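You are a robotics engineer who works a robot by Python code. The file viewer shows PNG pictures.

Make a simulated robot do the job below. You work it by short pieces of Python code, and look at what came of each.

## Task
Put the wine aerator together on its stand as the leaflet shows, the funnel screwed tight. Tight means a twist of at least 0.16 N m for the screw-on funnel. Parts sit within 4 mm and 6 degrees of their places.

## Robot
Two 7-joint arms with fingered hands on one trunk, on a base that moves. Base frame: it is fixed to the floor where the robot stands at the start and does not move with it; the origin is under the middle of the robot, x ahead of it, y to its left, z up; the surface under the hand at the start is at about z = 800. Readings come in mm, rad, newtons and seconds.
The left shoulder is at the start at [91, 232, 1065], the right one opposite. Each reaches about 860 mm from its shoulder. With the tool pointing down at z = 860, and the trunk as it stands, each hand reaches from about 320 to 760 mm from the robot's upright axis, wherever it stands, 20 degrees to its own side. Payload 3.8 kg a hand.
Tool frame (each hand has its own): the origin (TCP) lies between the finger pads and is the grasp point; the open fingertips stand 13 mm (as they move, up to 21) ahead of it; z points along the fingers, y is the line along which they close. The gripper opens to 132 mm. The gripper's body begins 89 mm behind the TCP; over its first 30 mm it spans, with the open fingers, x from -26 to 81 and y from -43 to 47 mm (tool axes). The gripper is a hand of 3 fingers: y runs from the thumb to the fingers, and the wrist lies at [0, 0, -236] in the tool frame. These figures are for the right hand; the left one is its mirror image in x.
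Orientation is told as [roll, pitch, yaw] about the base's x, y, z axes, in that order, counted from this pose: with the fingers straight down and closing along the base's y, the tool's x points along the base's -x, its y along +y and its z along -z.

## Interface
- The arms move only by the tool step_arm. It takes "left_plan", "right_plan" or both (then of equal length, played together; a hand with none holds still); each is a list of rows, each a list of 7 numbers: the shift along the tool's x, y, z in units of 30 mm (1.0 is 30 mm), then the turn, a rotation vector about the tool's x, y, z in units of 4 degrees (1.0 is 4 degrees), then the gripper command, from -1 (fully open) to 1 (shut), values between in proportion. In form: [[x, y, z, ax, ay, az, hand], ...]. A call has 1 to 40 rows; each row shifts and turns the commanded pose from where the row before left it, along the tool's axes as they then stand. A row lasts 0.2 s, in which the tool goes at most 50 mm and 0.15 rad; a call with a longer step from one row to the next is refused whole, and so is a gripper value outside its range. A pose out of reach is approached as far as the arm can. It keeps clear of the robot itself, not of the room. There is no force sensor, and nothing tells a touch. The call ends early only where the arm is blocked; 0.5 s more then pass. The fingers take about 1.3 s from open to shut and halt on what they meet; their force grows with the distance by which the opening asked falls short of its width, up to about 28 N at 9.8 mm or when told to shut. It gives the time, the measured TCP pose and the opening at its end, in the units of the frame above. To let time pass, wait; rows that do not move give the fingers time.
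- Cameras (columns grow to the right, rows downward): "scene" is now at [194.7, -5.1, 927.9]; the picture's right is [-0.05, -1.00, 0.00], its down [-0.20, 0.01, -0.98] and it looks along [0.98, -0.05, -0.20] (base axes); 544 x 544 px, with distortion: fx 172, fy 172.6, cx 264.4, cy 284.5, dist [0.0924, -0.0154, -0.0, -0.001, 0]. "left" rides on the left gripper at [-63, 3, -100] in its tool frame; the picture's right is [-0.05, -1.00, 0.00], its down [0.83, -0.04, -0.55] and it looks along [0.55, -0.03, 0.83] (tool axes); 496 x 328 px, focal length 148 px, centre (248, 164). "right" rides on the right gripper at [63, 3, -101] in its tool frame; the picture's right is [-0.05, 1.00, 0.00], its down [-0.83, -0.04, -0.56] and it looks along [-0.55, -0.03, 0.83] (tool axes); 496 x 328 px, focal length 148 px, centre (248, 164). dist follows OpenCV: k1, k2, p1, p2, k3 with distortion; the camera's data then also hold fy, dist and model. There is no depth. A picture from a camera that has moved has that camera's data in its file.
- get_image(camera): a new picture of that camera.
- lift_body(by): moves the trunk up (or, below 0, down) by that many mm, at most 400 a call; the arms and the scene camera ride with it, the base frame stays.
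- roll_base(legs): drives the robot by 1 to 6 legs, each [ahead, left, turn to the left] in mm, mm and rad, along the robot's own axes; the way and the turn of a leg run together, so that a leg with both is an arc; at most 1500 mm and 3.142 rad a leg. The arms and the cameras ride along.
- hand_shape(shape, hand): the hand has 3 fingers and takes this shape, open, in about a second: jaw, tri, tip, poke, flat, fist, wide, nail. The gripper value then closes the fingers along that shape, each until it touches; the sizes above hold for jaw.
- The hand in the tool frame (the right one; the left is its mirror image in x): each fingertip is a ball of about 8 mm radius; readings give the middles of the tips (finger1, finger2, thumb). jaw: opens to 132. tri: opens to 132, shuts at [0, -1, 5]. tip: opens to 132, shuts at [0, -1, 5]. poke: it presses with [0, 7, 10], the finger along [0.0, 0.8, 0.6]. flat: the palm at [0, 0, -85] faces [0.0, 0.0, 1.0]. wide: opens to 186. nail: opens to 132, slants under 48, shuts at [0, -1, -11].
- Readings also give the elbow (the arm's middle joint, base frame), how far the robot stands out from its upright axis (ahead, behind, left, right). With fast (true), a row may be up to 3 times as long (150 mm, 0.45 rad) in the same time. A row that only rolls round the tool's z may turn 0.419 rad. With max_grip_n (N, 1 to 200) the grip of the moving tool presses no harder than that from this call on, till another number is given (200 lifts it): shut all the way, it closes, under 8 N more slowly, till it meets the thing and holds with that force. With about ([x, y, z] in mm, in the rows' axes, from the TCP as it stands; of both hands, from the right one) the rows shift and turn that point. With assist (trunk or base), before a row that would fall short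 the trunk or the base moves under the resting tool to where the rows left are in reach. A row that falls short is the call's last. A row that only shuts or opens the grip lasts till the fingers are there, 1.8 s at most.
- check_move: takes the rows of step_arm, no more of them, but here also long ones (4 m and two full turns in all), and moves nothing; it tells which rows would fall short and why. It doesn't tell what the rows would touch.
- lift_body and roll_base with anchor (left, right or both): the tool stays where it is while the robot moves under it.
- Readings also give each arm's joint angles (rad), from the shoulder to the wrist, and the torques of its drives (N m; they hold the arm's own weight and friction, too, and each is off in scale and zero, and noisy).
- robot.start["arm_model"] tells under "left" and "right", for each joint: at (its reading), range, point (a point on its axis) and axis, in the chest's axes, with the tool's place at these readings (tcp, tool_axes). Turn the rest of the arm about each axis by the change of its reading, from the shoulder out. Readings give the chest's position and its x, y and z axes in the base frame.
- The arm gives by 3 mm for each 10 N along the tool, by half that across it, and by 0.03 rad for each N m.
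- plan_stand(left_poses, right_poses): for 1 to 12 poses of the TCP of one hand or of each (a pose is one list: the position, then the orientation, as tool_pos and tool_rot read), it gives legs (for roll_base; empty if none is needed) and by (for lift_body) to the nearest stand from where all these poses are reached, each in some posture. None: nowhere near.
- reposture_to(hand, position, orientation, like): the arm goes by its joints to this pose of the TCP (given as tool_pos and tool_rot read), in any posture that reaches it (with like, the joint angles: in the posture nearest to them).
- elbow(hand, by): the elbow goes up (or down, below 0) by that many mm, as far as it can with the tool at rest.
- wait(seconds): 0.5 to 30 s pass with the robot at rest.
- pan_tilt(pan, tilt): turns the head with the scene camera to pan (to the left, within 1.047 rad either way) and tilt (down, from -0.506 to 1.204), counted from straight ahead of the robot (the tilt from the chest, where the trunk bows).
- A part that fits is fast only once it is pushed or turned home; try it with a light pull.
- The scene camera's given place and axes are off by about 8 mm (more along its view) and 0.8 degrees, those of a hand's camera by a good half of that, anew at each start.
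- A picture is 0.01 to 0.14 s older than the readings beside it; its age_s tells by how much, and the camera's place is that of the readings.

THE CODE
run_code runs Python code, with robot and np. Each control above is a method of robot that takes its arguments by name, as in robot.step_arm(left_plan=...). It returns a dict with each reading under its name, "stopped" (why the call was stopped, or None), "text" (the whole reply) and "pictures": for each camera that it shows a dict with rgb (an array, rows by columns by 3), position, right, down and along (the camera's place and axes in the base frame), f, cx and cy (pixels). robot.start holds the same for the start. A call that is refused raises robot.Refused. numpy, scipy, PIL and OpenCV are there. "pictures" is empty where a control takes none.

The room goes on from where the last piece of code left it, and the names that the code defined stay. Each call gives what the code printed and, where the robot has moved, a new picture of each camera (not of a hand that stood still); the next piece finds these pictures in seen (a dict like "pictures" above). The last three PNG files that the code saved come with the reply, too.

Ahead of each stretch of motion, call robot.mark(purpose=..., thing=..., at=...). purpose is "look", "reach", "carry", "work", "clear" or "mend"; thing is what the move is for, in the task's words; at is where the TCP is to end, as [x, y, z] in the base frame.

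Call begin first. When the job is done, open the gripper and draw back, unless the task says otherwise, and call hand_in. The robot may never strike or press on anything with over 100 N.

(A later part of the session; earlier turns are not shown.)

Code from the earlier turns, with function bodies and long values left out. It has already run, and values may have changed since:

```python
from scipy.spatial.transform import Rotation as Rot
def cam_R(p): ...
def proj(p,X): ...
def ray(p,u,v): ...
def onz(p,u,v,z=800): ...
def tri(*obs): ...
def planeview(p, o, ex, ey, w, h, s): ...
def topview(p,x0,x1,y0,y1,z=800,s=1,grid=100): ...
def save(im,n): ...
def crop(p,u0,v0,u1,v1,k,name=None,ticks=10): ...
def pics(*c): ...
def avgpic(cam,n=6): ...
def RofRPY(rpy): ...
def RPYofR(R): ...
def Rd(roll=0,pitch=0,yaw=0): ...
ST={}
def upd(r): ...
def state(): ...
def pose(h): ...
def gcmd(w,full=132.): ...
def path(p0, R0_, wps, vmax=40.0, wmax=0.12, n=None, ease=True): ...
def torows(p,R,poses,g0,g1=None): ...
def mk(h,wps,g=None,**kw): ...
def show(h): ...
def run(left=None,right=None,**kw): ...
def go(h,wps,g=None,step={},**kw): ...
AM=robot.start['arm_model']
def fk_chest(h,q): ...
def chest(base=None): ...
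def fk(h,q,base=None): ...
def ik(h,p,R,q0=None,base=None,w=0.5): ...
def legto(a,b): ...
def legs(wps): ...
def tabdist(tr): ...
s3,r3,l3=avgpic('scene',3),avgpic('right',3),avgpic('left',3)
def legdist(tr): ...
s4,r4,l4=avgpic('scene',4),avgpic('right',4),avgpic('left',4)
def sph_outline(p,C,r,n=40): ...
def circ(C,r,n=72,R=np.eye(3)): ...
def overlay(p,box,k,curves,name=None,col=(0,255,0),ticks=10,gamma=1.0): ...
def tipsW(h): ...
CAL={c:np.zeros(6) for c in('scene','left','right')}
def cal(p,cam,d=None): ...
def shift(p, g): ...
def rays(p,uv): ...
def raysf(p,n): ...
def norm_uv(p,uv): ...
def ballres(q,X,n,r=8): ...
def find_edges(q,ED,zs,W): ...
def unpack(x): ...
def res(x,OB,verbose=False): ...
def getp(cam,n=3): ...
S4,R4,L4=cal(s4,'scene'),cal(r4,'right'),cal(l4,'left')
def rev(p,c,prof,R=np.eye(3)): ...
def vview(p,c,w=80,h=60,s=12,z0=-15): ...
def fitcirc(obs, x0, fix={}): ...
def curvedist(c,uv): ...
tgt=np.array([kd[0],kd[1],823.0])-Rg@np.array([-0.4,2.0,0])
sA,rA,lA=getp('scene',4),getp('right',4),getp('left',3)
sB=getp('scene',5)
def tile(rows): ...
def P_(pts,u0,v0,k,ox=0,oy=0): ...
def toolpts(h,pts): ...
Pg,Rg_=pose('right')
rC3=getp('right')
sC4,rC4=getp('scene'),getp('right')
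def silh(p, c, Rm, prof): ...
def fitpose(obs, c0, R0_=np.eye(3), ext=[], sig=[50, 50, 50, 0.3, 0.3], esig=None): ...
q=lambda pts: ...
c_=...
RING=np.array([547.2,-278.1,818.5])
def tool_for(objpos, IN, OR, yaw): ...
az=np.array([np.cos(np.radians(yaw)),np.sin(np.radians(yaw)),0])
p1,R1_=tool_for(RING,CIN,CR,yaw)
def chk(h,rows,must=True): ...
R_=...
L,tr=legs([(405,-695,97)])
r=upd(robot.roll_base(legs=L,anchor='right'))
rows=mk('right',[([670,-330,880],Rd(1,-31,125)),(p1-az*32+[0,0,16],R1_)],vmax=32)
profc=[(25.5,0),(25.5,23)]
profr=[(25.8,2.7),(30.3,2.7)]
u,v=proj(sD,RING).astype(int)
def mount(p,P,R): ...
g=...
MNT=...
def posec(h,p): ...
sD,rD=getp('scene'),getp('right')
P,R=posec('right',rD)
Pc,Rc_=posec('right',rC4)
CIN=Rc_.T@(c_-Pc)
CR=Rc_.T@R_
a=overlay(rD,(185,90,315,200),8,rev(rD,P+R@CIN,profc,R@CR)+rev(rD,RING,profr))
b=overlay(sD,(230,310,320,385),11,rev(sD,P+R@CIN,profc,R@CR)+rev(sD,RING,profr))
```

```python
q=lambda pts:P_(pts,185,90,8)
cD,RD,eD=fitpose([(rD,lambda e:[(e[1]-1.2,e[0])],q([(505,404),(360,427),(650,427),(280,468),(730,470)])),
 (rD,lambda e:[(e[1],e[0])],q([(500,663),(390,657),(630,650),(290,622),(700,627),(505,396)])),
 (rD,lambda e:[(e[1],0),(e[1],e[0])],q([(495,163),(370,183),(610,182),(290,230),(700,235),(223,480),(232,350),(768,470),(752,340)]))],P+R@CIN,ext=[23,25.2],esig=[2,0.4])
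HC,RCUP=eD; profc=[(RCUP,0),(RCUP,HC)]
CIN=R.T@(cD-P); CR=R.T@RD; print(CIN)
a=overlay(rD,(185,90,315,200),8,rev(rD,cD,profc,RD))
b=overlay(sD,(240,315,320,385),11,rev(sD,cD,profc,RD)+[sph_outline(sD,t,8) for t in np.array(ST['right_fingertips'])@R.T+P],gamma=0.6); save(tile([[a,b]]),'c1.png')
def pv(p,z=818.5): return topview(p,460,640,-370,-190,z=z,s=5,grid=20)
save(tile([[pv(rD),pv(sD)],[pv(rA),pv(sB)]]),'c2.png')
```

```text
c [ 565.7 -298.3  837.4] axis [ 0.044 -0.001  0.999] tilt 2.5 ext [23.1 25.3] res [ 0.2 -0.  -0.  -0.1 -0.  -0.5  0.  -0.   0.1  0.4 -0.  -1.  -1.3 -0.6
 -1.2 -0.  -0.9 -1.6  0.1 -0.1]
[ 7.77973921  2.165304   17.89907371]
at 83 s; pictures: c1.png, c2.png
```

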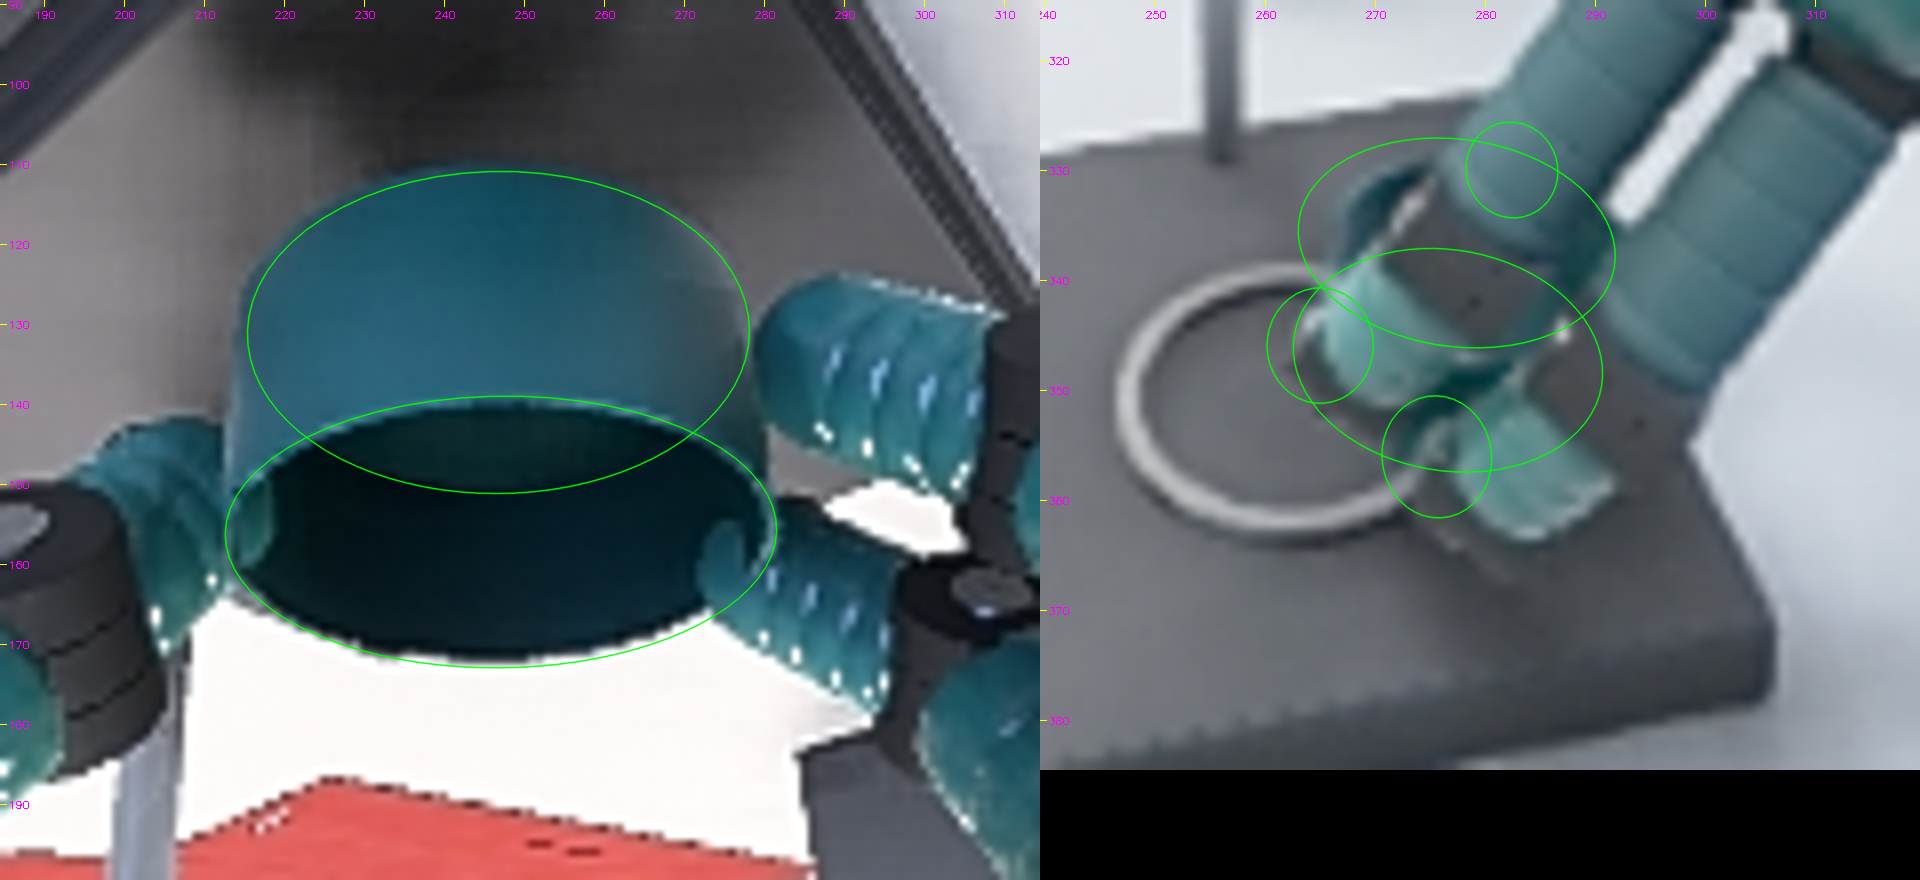

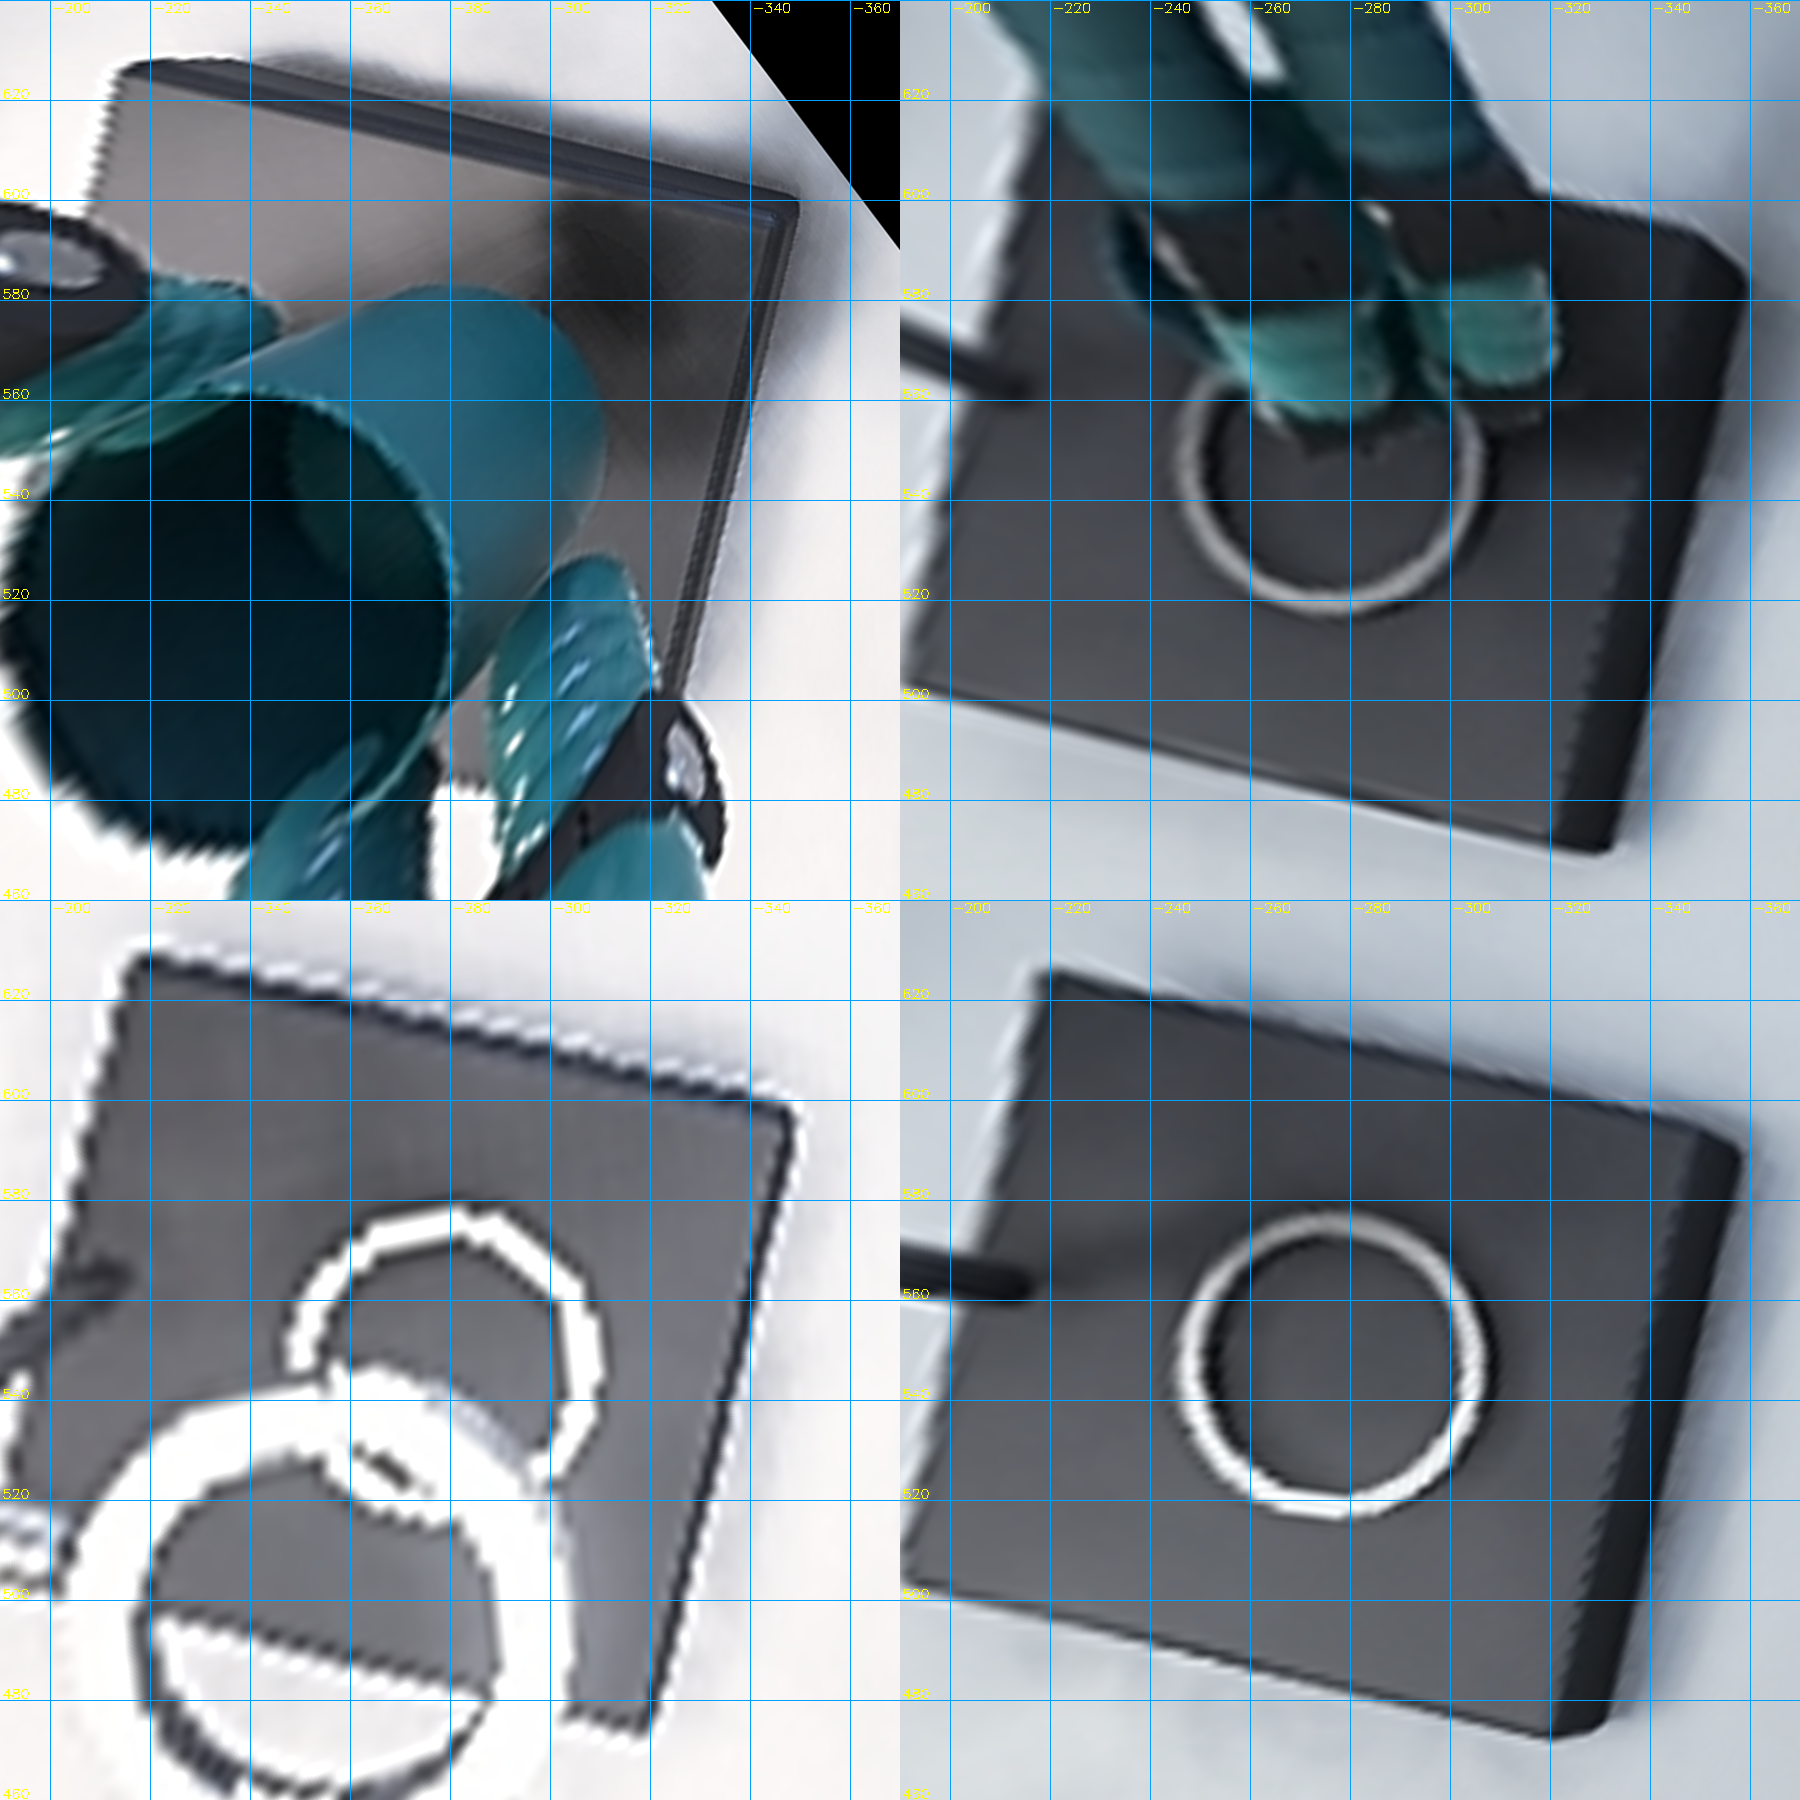

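```python
def rel(h,d,dR=None,g=None,about=None,must=True,step={},**kw):
    p,R=pose(h); Q=R if dR is None else dR@R; q=p+np.array(d,float)
    if about is not None and dR is not None: a=np.array(about,float); q=a+dR@(p-a)+np.array(d,float)
    rows=mk(h,[(q,Q)],g,**kw); chk(h,rows,must); return run(**{h:rows},**step)
d=RING+[0,0,7]-(cD+[1.5,-2,0]); print(d)
rel('right',d,vmax=10)
def look_cup():
    global sD,rD,P,R
    sD,rD=getp('scene'),getp('right'); P,R=posec('right',rD); print(P,P+R@CIN)
    a=overlay(rD,(190,90,305,190),8,rev(rD,RING,profr))
    b=overlay(sD,(235,320,300,378),14,rev(sD,RING,[(24.5,0),(24.5,23)]),gamma=0.6); 
    c=overlay(rD,(190,90,305,190),8,[],gamma=0.7); d=overlay(sD,(235,320,300,378),14,[],gamma=0.6); save(tile([[a,b],[c,d]]),'c1.png')
look_cup()
```

```text
[-20.00709373  22.16266785 -11.87397565]
right hand would fall short: row 3, 4, 5 (row 3: joint 1, 2 at its end (1 is at the shoulder); short by 5.0 mm and 0.0 rad; another posture of the arm reaches the last pose; with assist the robot looks for a place from which the rows are in reach)
Traceback (most recent call last):
  File "code45", line 7, in <module>
    rel('right',d,vmax=10)
    ~~~^^^^^^^^^^^^^^^^^^^
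  File "code45", line 5, in rel
    rows=mk(h,[(q,Q)],g,**kw); chk(h,rows,must); return run(**{h:rows},**step)
                               ~~~^^^^^^^^^^^^^
  File "code39", line 5, in chk
    if must: assert ok
                    ^^
AssertionError
at 83 s; pictures: scene
```

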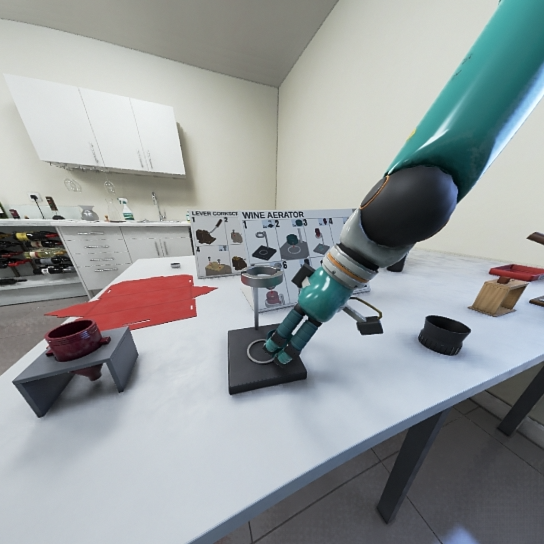

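```python
def jac(h,q):
    p,R,pts,axs=fk(h,q); return np.vstack([np.cross(axs,p-pts).T,axs.T])
def selfmotion(h,q0,sgn,N=60,st=0.08):
    q=np.array(q0,float); p0,R0_,_,_=fk(h,q); rg=np.array(AM[h]['range']); prev=None; out=[]
    for i in range(N):
        J=jac(h,q); n=np.linalg.svd(J)[2][-1]
        n=n*np.sign(n@prev) if prev is not None else n*sgn*np.sign(n[0]); prev=n; q=q+st*n
        for _ in range(2):
            p,R,_,_=fk(h,q); e=np.r_[p0-p,Rot.from_matrix(R0_@R.T).as_rotvec()]; q=q+np.linalg.pinv(jac(h,q))@e
        out.append((q.copy(),fk(h,q)[2][3],bool(((q<rg[:,0])|(q>rg[:,1])).any())))
    return out
for qq,el,bad in selfmotion('right',ST['right_joint angles'],1)[::4]: print(qq.round(2),el.round(),bad)
```

```text
[-1.07  2.58  0.59  2.28  0.25 -0.42  0.23] [ 813. -426. 1311.] True
[-0.99  2.65  0.5   2.29  0.07 -0.4   0.45] [ 791. -419. 1324.] True
[-0.94  2.73  0.41  2.29 -0.11 -0.4   0.69] [ 769. -413. 1336.] True
[-0.89  2.81  0.34  2.29 -0.28 -0.42  0.92] [ 744. -408. 1345.] True
[-0.86  2.91  0.26  2.29 -0.46 -0.46  1.16] [ 714. -404. 1354.] True
[-0.82  3.02  0.18  2.3  -0.61 -0.53  1.39] [ 679. -401. 1359.] True
[-0.8   3.16  0.1   2.3  -0.74 -0.62  1.61] [ 635. -399. 1360.] True
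[-0.79  3.33  0.    2.3  -0.83 -0.75  1.81] [ 584. -401. 1353.] True
[-0.8   3.52 -0.1   2.3  -0.88 -0.9   1.99] [ 530. -408. 1335.] True
[-0.83  3.71 -0.21  2.3  -0.89 -1.06  2.14] [ 480. -420. 1305.] True
[-0.89  3.9  -0.34  2.29 -0.87 -1.23  2.29] [ 438. -436. 1266.] True
[-0.99  4.07 -0.48  2.29 -0.83 -1.38  2.43] [ 407. -456. 1222.] True
[-1.12  4.21 -0.66  2.28 -0.78 -1.5   2.55] [ 389. -475. 1178.] True
[-1.27  4.32 -0.85  2.27 -0.71 -1.61  2.67] [ 381. -493. 1139.] True
[-1.45  4.39 -1.05  2.26 -0.64 -1.69  2.77] [ 380. -509. 1105.] True
at 83 s; pictures: none, as the robot has not moved
```

```python
Pn,Rn=pose('right'); cupnow=cD+[1.5,-2,0]
def cupmove(dst,dyaw):
    dR=Rot.from_euler('z',dyaw,degrees=True).as_matrix(); return np.array(dst)+dR@(Pn-cupnow), dR@Rn
for dy in(0,8,15,22,30,40):
    pp,RR=cupmove(RING,dy); qq,e=ik('right',pp,RR); print(dy,qq.round(2),round(e,1)); chk('right',mk('right',[cupmove(RING+[0,0,7],dy),cupmove(RING+[0,0,-3],dy)],vmax=10,wmax=0.08),False)
```

```text
0 [-1.15  2.57  0.7   2.2   0.4  -0.38  0.05] 22.1
right hand would fall short: row 3, 4, 5, 6 (row 3: joint 1, 2 at its end (1 is at the shoulder); short by 9.0 mm and 0.0 rad; another posture of the arm reaches the last pose; with assist the robot looks for a place from which the rows are in reach)
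8 [-1.15  2.57  0.69  2.16  0.43 -0.27 -0.11] 18.2
right hand would fall short: row 3, 4, 5, 6 (row 3: joint 1, 2 at its end (1 is at the shoulder); short by 6.0 mm and 0.017 rad; another posture of the arm reaches the last pose; with assist the robot looks for a place from which the rows are in reach)
15 [-1.15  2.57  0.68  2.12  0.55 -0.18 -0.34] 16.4
right hand would fall short: row 4, 5, 6 (row 4: joint 1, 2 at its end (1 is at the shoulder); short by 9.0 mm and 0.07 rad; another posture of the arm reaches the last pose; with assist the robot looks for a place from which the rows are in reach)
22 [-1.15  2.57  0.67  2.07  1.02 -0.09 -0.92] 16.3
right hand would fall short: row 5, 6, 7 (row 5: joint 1, 2 at its end (1 is at the shoulder); short by 5.0 mm and 0.035 rad; another posture of the arm reaches the last pose; with assist the robot looks for a place from which the rows are in reach)
30 [-1.15  2.57  0.67  2.02 -0.88  0.1   0.86] 18.1
right hand would fall short: row 6, 7, 9 (row 6: joint 1, 2 at its end (1 is at the shoulder); short by 6.0 mm and 0.07 rad; another posture of the arm reaches the last pose; with assist the robot looks for a place from which the rows are in reach)
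40 [-1.15  2.57  0.68  1.96 -0.44  0.22  0.28] 23.1
right hand would fall short: row 7, 9, 11 (row 7: joint 1, 2 at its end (1 is at the shoulder); short by 4.0 mm and 0.07 rad; another posture of the arm reaches the last pose; with assist the robot looks for a place from which the rows are in reach)
at 83 s; pictures: scene
```

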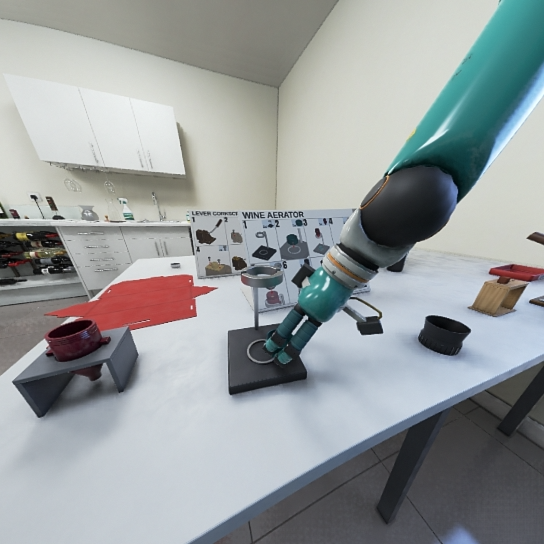

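```python
pp,RR=cupmove(RING+[0,0,-3],0)
for b in([375,-680,97],[365,-680,97],[360,-690,97],[380,-685,102],[355,-680,95]):
    B=[b[0],b[1],np.radians(b[2])]
    qq,e=ik('right',pp,RR,base=B); q2,e2=ik('right',Pn,Rn,base=B); q3,e3=ik('left',np.array([547,-278,1080]),Rd(0,0,90),base=B)
    print(b,qq.round(2),round(e,1),'|',q2.round(2),round(e2,1),'|',q3.round(2),round(e3,1))
```

```text
[375, -680, 97] [-1.15  2.57  0.61  2.22  0.16 -0.39  0.25] 5.4 | [-1.08  2.45  0.56  2.32  0.22 -0.41  0.12] 0.0 | [ 2.21 -0.   -1.42  0.9  -1.12  1.56 -0.35] 0.0
[365, -680, 97] [-1.15  2.57  0.58  2.21  0.1  -0.38  0.3 ] 0.4 | [-1.07  2.42  0.53  2.32  0.22 -0.38  0.1 ] 0.0 | [ 2.22 -0.04 -1.42  0.83 -1.11  1.57 -0.37] 0.0
[360, -690, 97] [-1.15  2.56  0.58  2.18  0.11 -0.35  0.28] 0.0 | [-1.06  2.43  0.52  2.28  0.23 -0.34  0.09] 0.0 | [ 2.22 -0.1  -1.43  0.71 -1.11  1.59 -0.44] 0.0
[380, -685, 102] [-1.15  2.52  0.55  2.27  0.07 -0.45  0.35] 0.0 | [-1.08  2.35  0.51  2.37  0.21 -0.46  0.12] 0.0 | [ 2.24 -0.11 -1.41  0.75 -1.11  1.58 -0.46] 0.0
[355, -680, 95] [-1.15  2.57  0.59  2.18  0.13 -0.34  0.24] 2.3 | [-1.06  2.44  0.52  2.29  0.22 -0.34  0.09] 0.0 | [ 2.21 -0.04 -1.43  0.81 -1.11  1.57 -0.36] 0.0
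at 83 s; pictures: none, as the robot has not moved
```

```python
qq=np.array(ST['right_joint angles'])
for k in range(1,9):
    pp=Pn+k*np.array([22,-2,4.]); qq,e=ik('right',pp,Rn,q0=qq,w=2)
    sm=selfmotion('right',qq,1,N=50)
    ok=[i for i,s in enumerate(sm) if s[2]]; n=ok[0] if ok else len(sm)-1
    print(pp.round(),qq.round(2),round(e,1),'| maxq2',max(s[0][1] for s in sm[:20]).round(2),'free steps',n,sm[n][0].round(2),sm[n][1].round())
```

```text
[ 591. -304.  860.] [-1.06  2.5   0.57  2.29  0.27 -0.39  0.13] 0.0 | maxq2 2.91 free steps 4 [-0.98  2.58  0.45  2.29  0.04 -0.37  0.42] [ 811. -432. 1325.]
[ 613. -306.  864.] [-1.01  2.43  0.49  2.3   0.26 -0.34  0.09] 0.0 | maxq2 2.81 free steps 8 [-0.89  2.58  0.31  2.3  -0.17 -0.33  0.61] [ 812. -441. 1338.]
[ 635. -308.  868.] [-0.93  2.38  0.39  2.3   0.25 -0.28  0.04] 0.0 | maxq2 2.71 free steps 12 [-0.82  2.57  0.19  2.3  -0.4  -0.3   0.8 ] [ 815. -450. 1348.]
[ 657. -310.  872.] [-0.84  2.33  0.28  2.29  0.25 -0.22  0.  ] 0.0 | maxq2 2.61 free steps 17 [-0.75  2.57  0.07  2.3  -0.68 -0.29  1.05] [ 816. -457. 1358.]
[ 679. -312.  876.] [-0.73  2.29  0.14  2.28  0.24 -0.16 -0.03] 0.0 | maxq2 2.5 free steps 22 [-0.7   2.57 -0.04  2.29 -0.96 -0.29  1.3 ] [ 816. -464. 1366.]
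[ 701. -314.  880.] [-0.6   2.26 -0.01  2.27  0.22 -0.09 -0.05] 0.0 | maxq2 2.26 free steps 27 [-1.16  1.97  0.7   2.24  1.24 -0.35 -1.23] [ 937. -569. 1277.]
[ 723. -316.  884.] [-0.47  2.25 -0.17  2.25  0.2  -0.02 -0.07] 0.0 | maxq2 2.24 free steps 49 [ 1.18  1.96 -1.68  2.32  1.35 -0.35 -1.44] [ 945. -586. 1279.]
[ 745. -318.  888.] [-0.34  2.23 -0.33  2.23  0.18  0.04 -0.1 ] 0.0 | maxq2 2.23 free steps 49 [ 1.21  2.01 -1.72  2.28 -1.58  0.34  1.46] [ 945. -601. 1286.]
at 83 s; pictures: none, as the robot has not moved
```

```python
def jpath(h,qa,qb,n=9):
    for t in np.linspace(0,1,n):
        p,R,pts,_=fk(h,qa+(qb-qa)*t); print('   ',p.round(),np.degrees(RPYofR(R)).round(),'wrist',pts[5].round(),'elbow',pts[3].round())
qq=np.array(ST['right_joint angles']); pA=np.array([725,-320,925.])
for t in np.linspace(0,1,9)[1:]: qq,e=ik('right',Pn+(pA-Pn)*t,Rn,q0=qq,w=2)
qA=qq; print(qA.round(2))
for pB,q0 in [([690,-320,925],[0.8,1.7,-1.2,2.35,0.8,-0.6,-0.7]),([700,-320,925],[0.6,1.8,-1.0,2.35,0.8,-0.5,-0.7])]:
    qB,e=ik('right',np.array(pB,float),Rn,q0=q0,w=2); print(qB.round(2),round(e,1)); jpath('right',qA,qB)
    qq=qB
    for t in np.linspace(0,1,9)[1:]: qq,e=ik('right',np.array(pB)+(cupmove(RING,0)[0]-pB)*t,Rn,q0=qq,w=2)
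    print('end',qq.round(2),e)
```

```text
[-0.16  2.35 -0.43  2.31  0.25  0.07 -0.07]
[ 0.85  2.   -1.18  2.43  1.37 -0.46 -1.3 ] 0.1
    [ 725. -320.  925.] [  1. -31. 130.] wrist [ 807. -409. 1128.] elbow [ 874. -554. 1381.]
    [ 735. -305.  936.] [ -2. -34. 129.] wrist [ 811. -413. 1132.] elbow [ 886. -570. 1375.]
    [ 742. -295.  943.] [ -5. -36. 128.] wrist [ 812. -416. 1134.] elbow [ 897. -583. 1367.]
    [ 747. -289.  946.] [ -6. -37. 127.] wrist [ 811. -418. 1134.] elbow [ 907. -593. 1357.]
    [ 747. -288.  946.] [ -6. -37. 126.] wrist [ 808. -418. 1133.] elbow [ 916. -599. 1345.]
    [ 741. -290.  942.] [ -6. -36. 125.] wrist [ 802. -417. 1131.] elbow [ 925. -602. 1332.]
    [ 729. -297.  936.] [ -4. -35. 126.] wrist [ 794. -415. 1130.] elbow [ 932. -602. 1318.]
    [ 712. -306.  930.] [ -2. -33. 127.] wrist [ 784. -412. 1128.] elbow [ 937. -598. 1306.]
    [ 690. -320.  925.] [  1. -31. 130.] wrist [ 772. -409. 1128.] elbow [ 940. -592. 1294.]
end [ 0.87  1.31 -1.17  2.3   0.77 -0.9  -0.76] 0.003073111526313642
[ 0.65  2.03 -1.    2.4   1.45 -0.41 -1.38] 0.1
    [ 725. -320.  925.] [  1. -31. 130.] wrist [ 807. -409. 1128.] elbow [ 874. -554. 1381.]
    [ 732. -306.  934.] [ -2. -34. 129.] wrist [ 809. -412. 1131.] elbow [ 884. -567. 1376.]
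    [ 739. -296.  941.] [ -4. -35. 128.] wrist [ 810. -414. 1133.] elbow [ 894. -578. 1369.]
    [ 743. -291.  943.] [ -6. -36. 128.] wrist [ 810. -415. 1133.] elbow [ 903. -587. 1360.]
    [ 745. -290.  943.] [ -6. -36. 127.] wrist [ 807. -416. 1133.] elbow [ 912. -593. 1350.]
    [ 741. -292.  940.] [ -6. -35. 127.] wrist [ 803. -415. 1132.] elbow [ 920. -597. 1339.]
    [ 733. -298.  935.] [ -4. -34. 127.] wrist [ 798. -414. 1130.] elbow [ 926. -599. 1327.]
    [ 719. -308.  929.] [ -2. -32. 128.] wrist [ 790. -412. 1129.] elbow [ 932. -598. 1316.]
    [ 700. -320.  925.] [  1. -31. 130.] wrist [ 782. -409. 1128.] elbow [ 937. -594. 1304.]
end [ 0.75  1.28 -1.01  2.29  0.79 -0.96 -0.84] 0.0034159533391464616
at 83 s; pictures: none, as the robot has not moved
```

```python
robot.mark(purpose="mend",thing="drip cup",at=[690,-320,925])
rows=mk('right',[([640,-318,875],Rn),(pA,Rn)],vmax=32); chk('right',rows); run(right=rows)
r=upd(robot.reposture_to(hand='right',position=[690,-320,925],orientation=RPYofR(Rn).tolist(),like=[0.85,2.0,-1.18,2.43,1.37,-0.46,-1.3])); show('right'); print(r['stopped'],r['text'].split('\n')[-1])
tgt=cupmove(RING+[0,0,8],0)[0]
rows=mk('right',[(tgt-az*45+[0,0,12],Rn),(tgt,Rn)],vmax=24); chk('right',rows,False)
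```

```text
every row is in reach
right [724.5, -320.7, 925.2] [  1.6 -30.8 129.9] w 42.6 tips [[11.9, 32.7, 3.6], [-11.6, 29.9, 6.6], [0.6, -27.5, 4.0]] 
 q [-0.157, 2.349, -0.433, 2.314, 0.283, 0.073, -0.099] tq [5.43, 9.44, 4.08, -1.23, 0.15, -0.1, 0.03] elbow [872.6, -554.9, 1380.6]
stopped None [] t 84.9
Traceback (most recent call last):
  File "code51", line 4, in <module>
    r=upd(robot.reposture_to(hand='right',position=[690,-320,925],orientation=RPYofR(Rn).tolist(),like=[0.85,2.0,-1.18,2.43,1.37,-0.46,-1.3])); show('right'); print(r['stopped'],r['text'].split('\n')[-1])
          ~~~~~~~~~~~~~~~~~~^^^^^^^^^^^^^^^^^^^^^^^^^^^^^^^^^^^^^^^^^^^^^^^^^^^^^^^^^^^^^^^^^^^^^^^^^^^^^^^^^^^^^^^^^^^^^^^^^^^^^^^^^^^^^^^^^
Refused: it found no way there; nothing moved
at 85 s; pictures: scene, right
```

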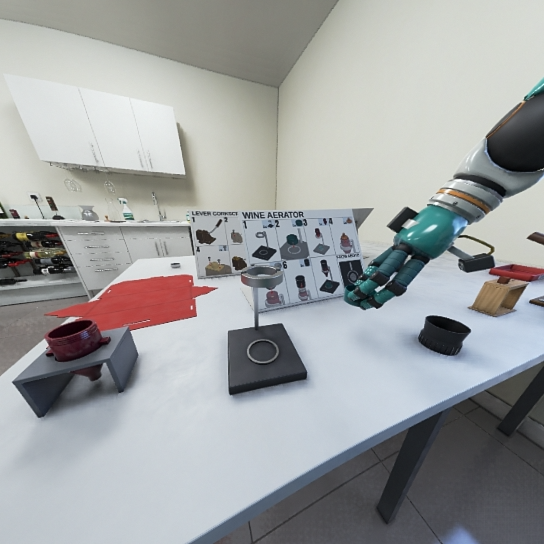

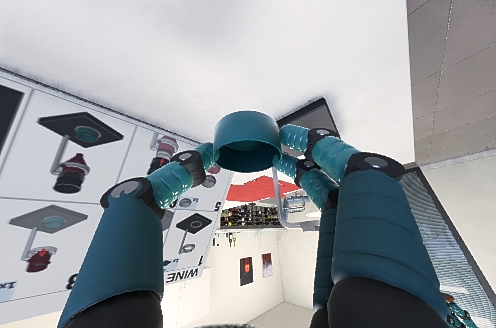

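```python
Pn2,_=pose('right')
for pB,RB in [([690,-280,915],Rn),([720,-270,915],Rn),([725,-280,900],Rn),([725,-300,900],Rn)]:
    qB,e=ik('right',np.array(pB,float),RB,q0=[0.9,1.7,-1.3,2.25,1.0,-0.5,-0.9],w=2); print(pB,qB.round(2),round(e,1))
    try:
        r=upd(robot.reposture_to(hand='right',position=pB,orientation=RPYofR(RB).tolist(),like=qB.tolist())); show('right'); print(r['stopped'],r['text'].split('\n')[-1]); break
    except robot.Refused as ex_: print('refused',ex_)
tgt=cupmove(RING+[0,0,8],0)[0]
rows=mk('right',[(tgt-az*55+[0,0,14],Rn),(tgt,Rn)],vmax=24); chk('right',rows,False)
```

```text
[690, -280, 915] [ 0.98  1.88 -1.26  2.3   1.42 -0.52 -1.37] 0.0
refused it found no way there; nothing moved
[720, -270, 915] [ 0.96  1.91 -1.27  2.21  1.62 -0.48 -1.6 ] 0.1
refused it found no way there; nothing moved
[725, -280, 900] [ 0.93  1.91 -1.31  2.22  1.57 -0.43 -1.59] 0.1
refused it found no way there; nothing moved
[725, -300, 900] [ 0.92  1.96 -1.33  2.28  1.52 -0.39 -1.56] 0.1
refused it found no way there; nothing moved
every row is in reach
at 85 s; pictures: scene
```

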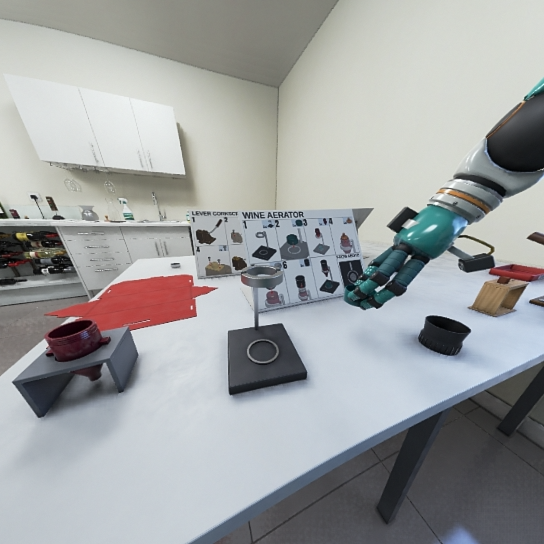

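```python
for ext in(0,30,80):
    rows=mk('right',[(tgt-az*55+[0,0,14],Rn),(tgt+az*ext-[0,0,12],Rn)],vmax=24); print(ext,end=' '); chk('right',rows,False)
for i,(qq,el,bad) in enumerate(selfmotion('right',ST['right_joint angles'],1,N=70)):
    if i%6==0: print(qq.round(2),el.round(),bad)
for i,(qq,el,bad) in enumerate(selfmotion('right',ST['right_joint angles'],-1,N=70)):
    if i%6==0: print('-',qq.round(2),el.round(),bad)
```

```text
0 every row is in reach
30 every row is in reach
80 every row is in reach
[-0.15  2.35 -0.43  2.31  0.23  0.07 -0.04] [ 875. -555. 1381.] False
[-0.13  2.33 -0.45  2.32 -0.12  0.07  0.29] [ 879. -558. 1378.] False
[-0.1   2.3  -0.46  2.32 -0.46  0.08  0.62] [ 884. -562. 1374.] False
[-0.06  2.27 -0.48  2.32 -0.8   0.1   0.95] [ 891. -568. 1368.] False
[ 0.04  2.22 -0.55  2.33 -1.14  0.16  1.26] [ 903. -578. 1356.] False
[ 0.31  2.13 -0.75  2.34 -1.36  0.26  1.44] [ 921. -594. 1335.] False
[ 0.65  2.09 -1.06  2.35 -1.46  0.35  1.49] [ 933. -604. 1317.] False
[ 0.99  2.07 -1.38  2.36 -1.52  0.4   1.51] [ 939. -612. 1304.] False
[ 1.34  2.07 -1.71  2.36 -1.56  0.46  1.51] [ 944. -618. 1293.] False
[ 1.68  2.08 -2.04  2.36 -1.6   0.51  1.51] [ 948. -625. 1280.] False
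[ 2.03  2.12 -2.35  2.34 -1.64  0.59  1.5 ] [ 952. -635. 1260.] False
[ 2.37  2.23 -2.62  2.32 -1.68  0.74  1.48] [ 956. -652. 1221.] True
- [-0.16  2.35 -0.43  2.31  0.34  0.07 -0.15] [ 873. -554. 1382.] False
- [-0.19  2.38 -0.42  2.31  0.68  0.09 -0.49] [ 867. -549. 1386.] False
- [-0.24  2.43 -0.41  2.31  1.03  0.13 -0.81] [ 855. -540. 1393.] False
- [-0.34  2.55 -0.4   2.3   1.35  0.27 -1.08] [ 823. -517. 1407.] False
- [-0.5   2.81 -0.43  2.29  1.54  0.56 -1.17] [ 753. -472. 1416.] True
- [-0.67  3.08 -0.51  2.28  1.66  0.89 -1.15] [ 674. -427. 1396.] True
- [-0.85  3.33 -0.63  2.27  1.76  1.21 -1.1 ] [ 603. -394. 1347.] True
- [-1.06  3.56 -0.79  2.26  1.88  1.52 -1.02] [ 549. -377. 1277.] True
- [-1.29  3.73 -0.99  2.25  2.01  1.79 -0.91] [ 518. -377. 1199.] True
- [-1.54  3.84 -1.21  2.24  2.19  2.02 -0.77] [ 509. -391. 1124.] True
- [-1.8   3.9  -1.44  2.24  2.39  2.21 -0.58] [ 516. -413. 1060.] True
- [-2.03  3.91 -1.65  2.24  2.64  2.33 -0.36] [ 535. -440. 1010.] True
at 85 s; pictures: scene
```

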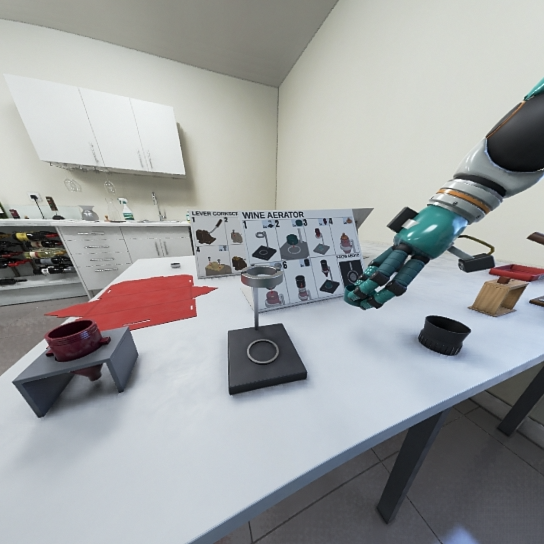

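```python
robot.mark(purpose="carry",thing="drip cup",at=tgt.round().tolist())
rows=mk('right',[(tgt-az*55+[0,0,14],Rn),(tgt,Rn)],vmax=24); chk('right',rows); run(right=rows)
def look_cup():
    global sD,rD,P,R
    sD,rD=getp('scene'),getp('right'); P,R=posec('right',rD); print(P,P+R@CIN)
    a=overlay(rD,(190,90,305,190),8,rev(rD,RING,profr))
    b=overlay(sD,(235,320,300,378),14,rev(sD,RING,[(24.5,0),(24.5,23)]),gamma=0.6); 
    c=overlay(rD,(190,90,305,190),8,[],gamma=0.7); d=overlay(sD,(235,320,300,378),14,[],gamma=0.6); save(tile([[a,b],[c,d]]),'c1.png')
look_cup()
```

```text
every row is in reach
right [548.9, -281.0, 844.4] [  1.6 -30.8 129.9] w 43.0 tips [[11.9, 32.7, 3.6], [-12.7, 31.1, 5.3], [0.6, -27.5, 4.0]] 
 q [0.461, 1.087, -0.606, 2.293, -2.307, 1.189, 2.068] tq [8.22, 8.34, 5.63, 3.31, -0.15, -0.46, -0.02] elbow [893.5, -509.9, 1030.7]
stopped None [] t 89.1
[ 550.38012992 -278.85456608  844.51241743] [ 546.77818151 -278.72287766  825.20961067]
at 89 s; pictures: scene, right, c1.png
```

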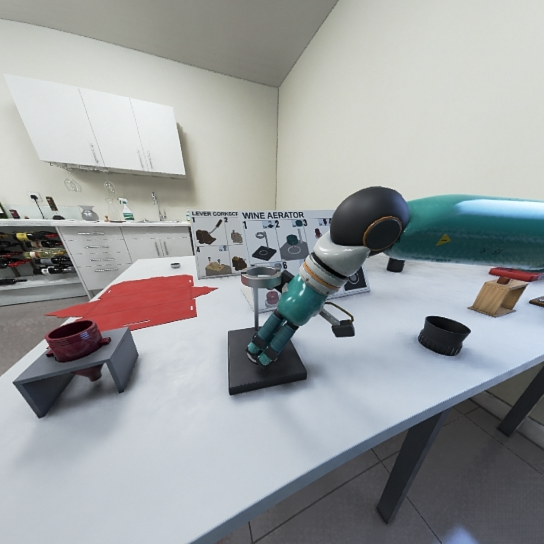

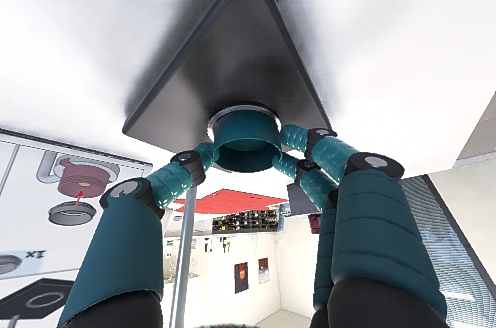

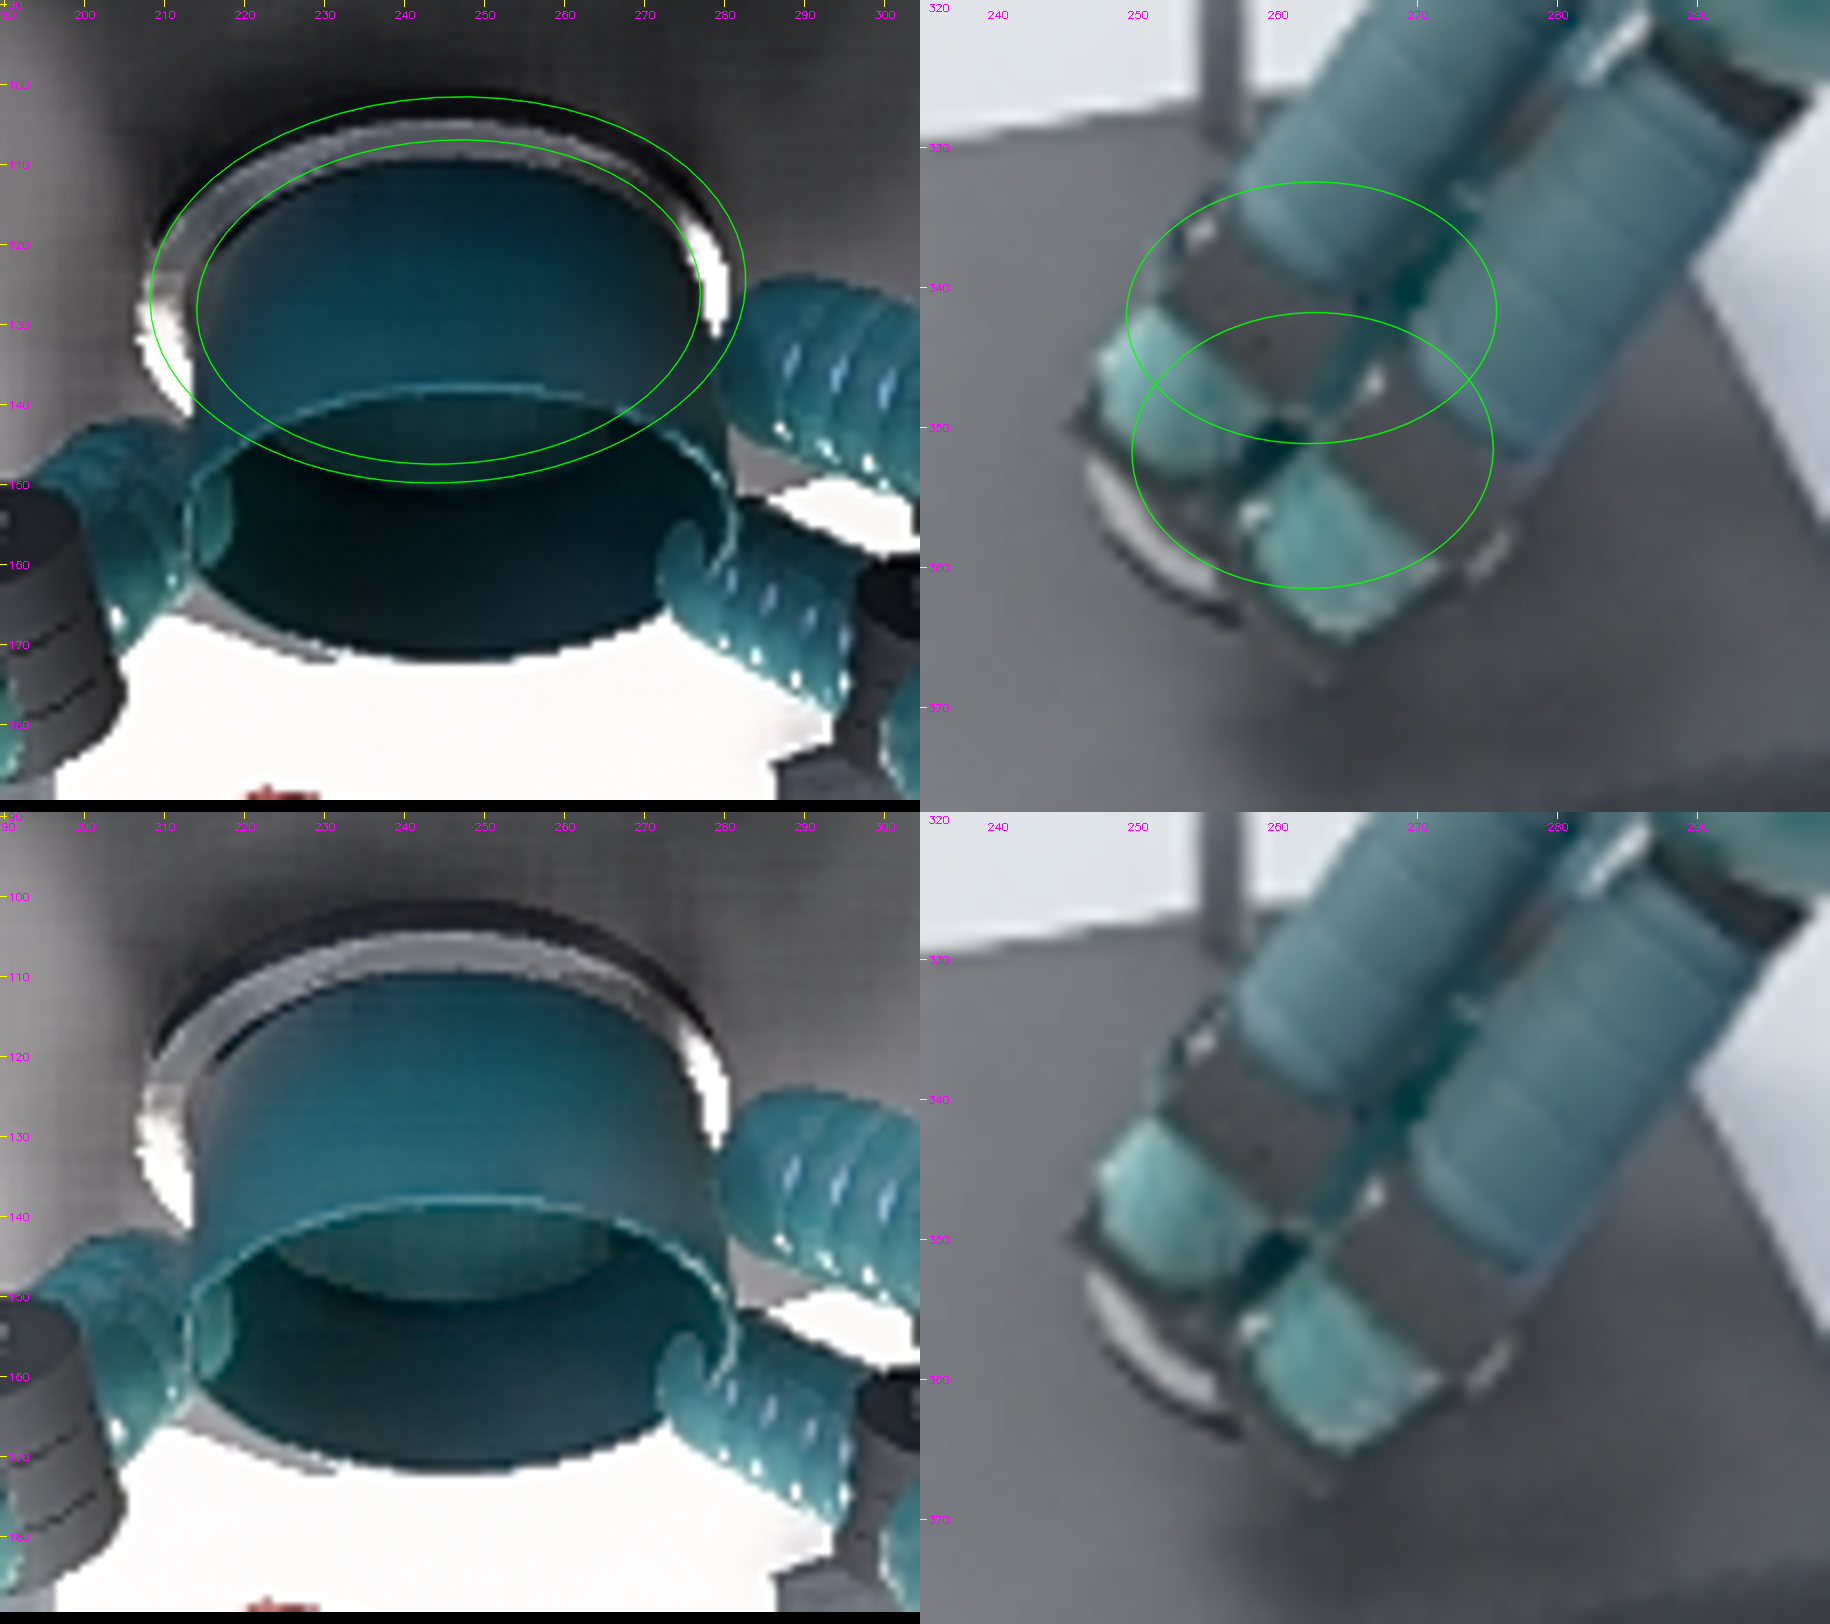

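```python
rel('right',az*3.6-R[:,1]*1.9+[0,0,-2.5],vmax=3)
look_cup()
```

```text
every row is in reach
right [550.1, -276.9, 840.7] [  1.6 -30.8 129.8] w 43.0 tips [[11.9, 32.7, 3.6], [-12.7, 31.1, 5.3], [0.6, -27.5, 4.0]] 
 q [0.463, 1.082, -0.607, 2.276, -2.307, 1.18, 2.056] tq [8.67, 7.86, 6.01, 2.61, -0.25, -0.43, -0.04] elbow [893.8, -507.7, 1029.9]
stopped None [] t 90.2
[ 551.26534546 -275.2246393   841.82610162] [ 547.68021931 -275.10225751  822.52010212]
at 90 s; pictures: scene, right, c1.png
```

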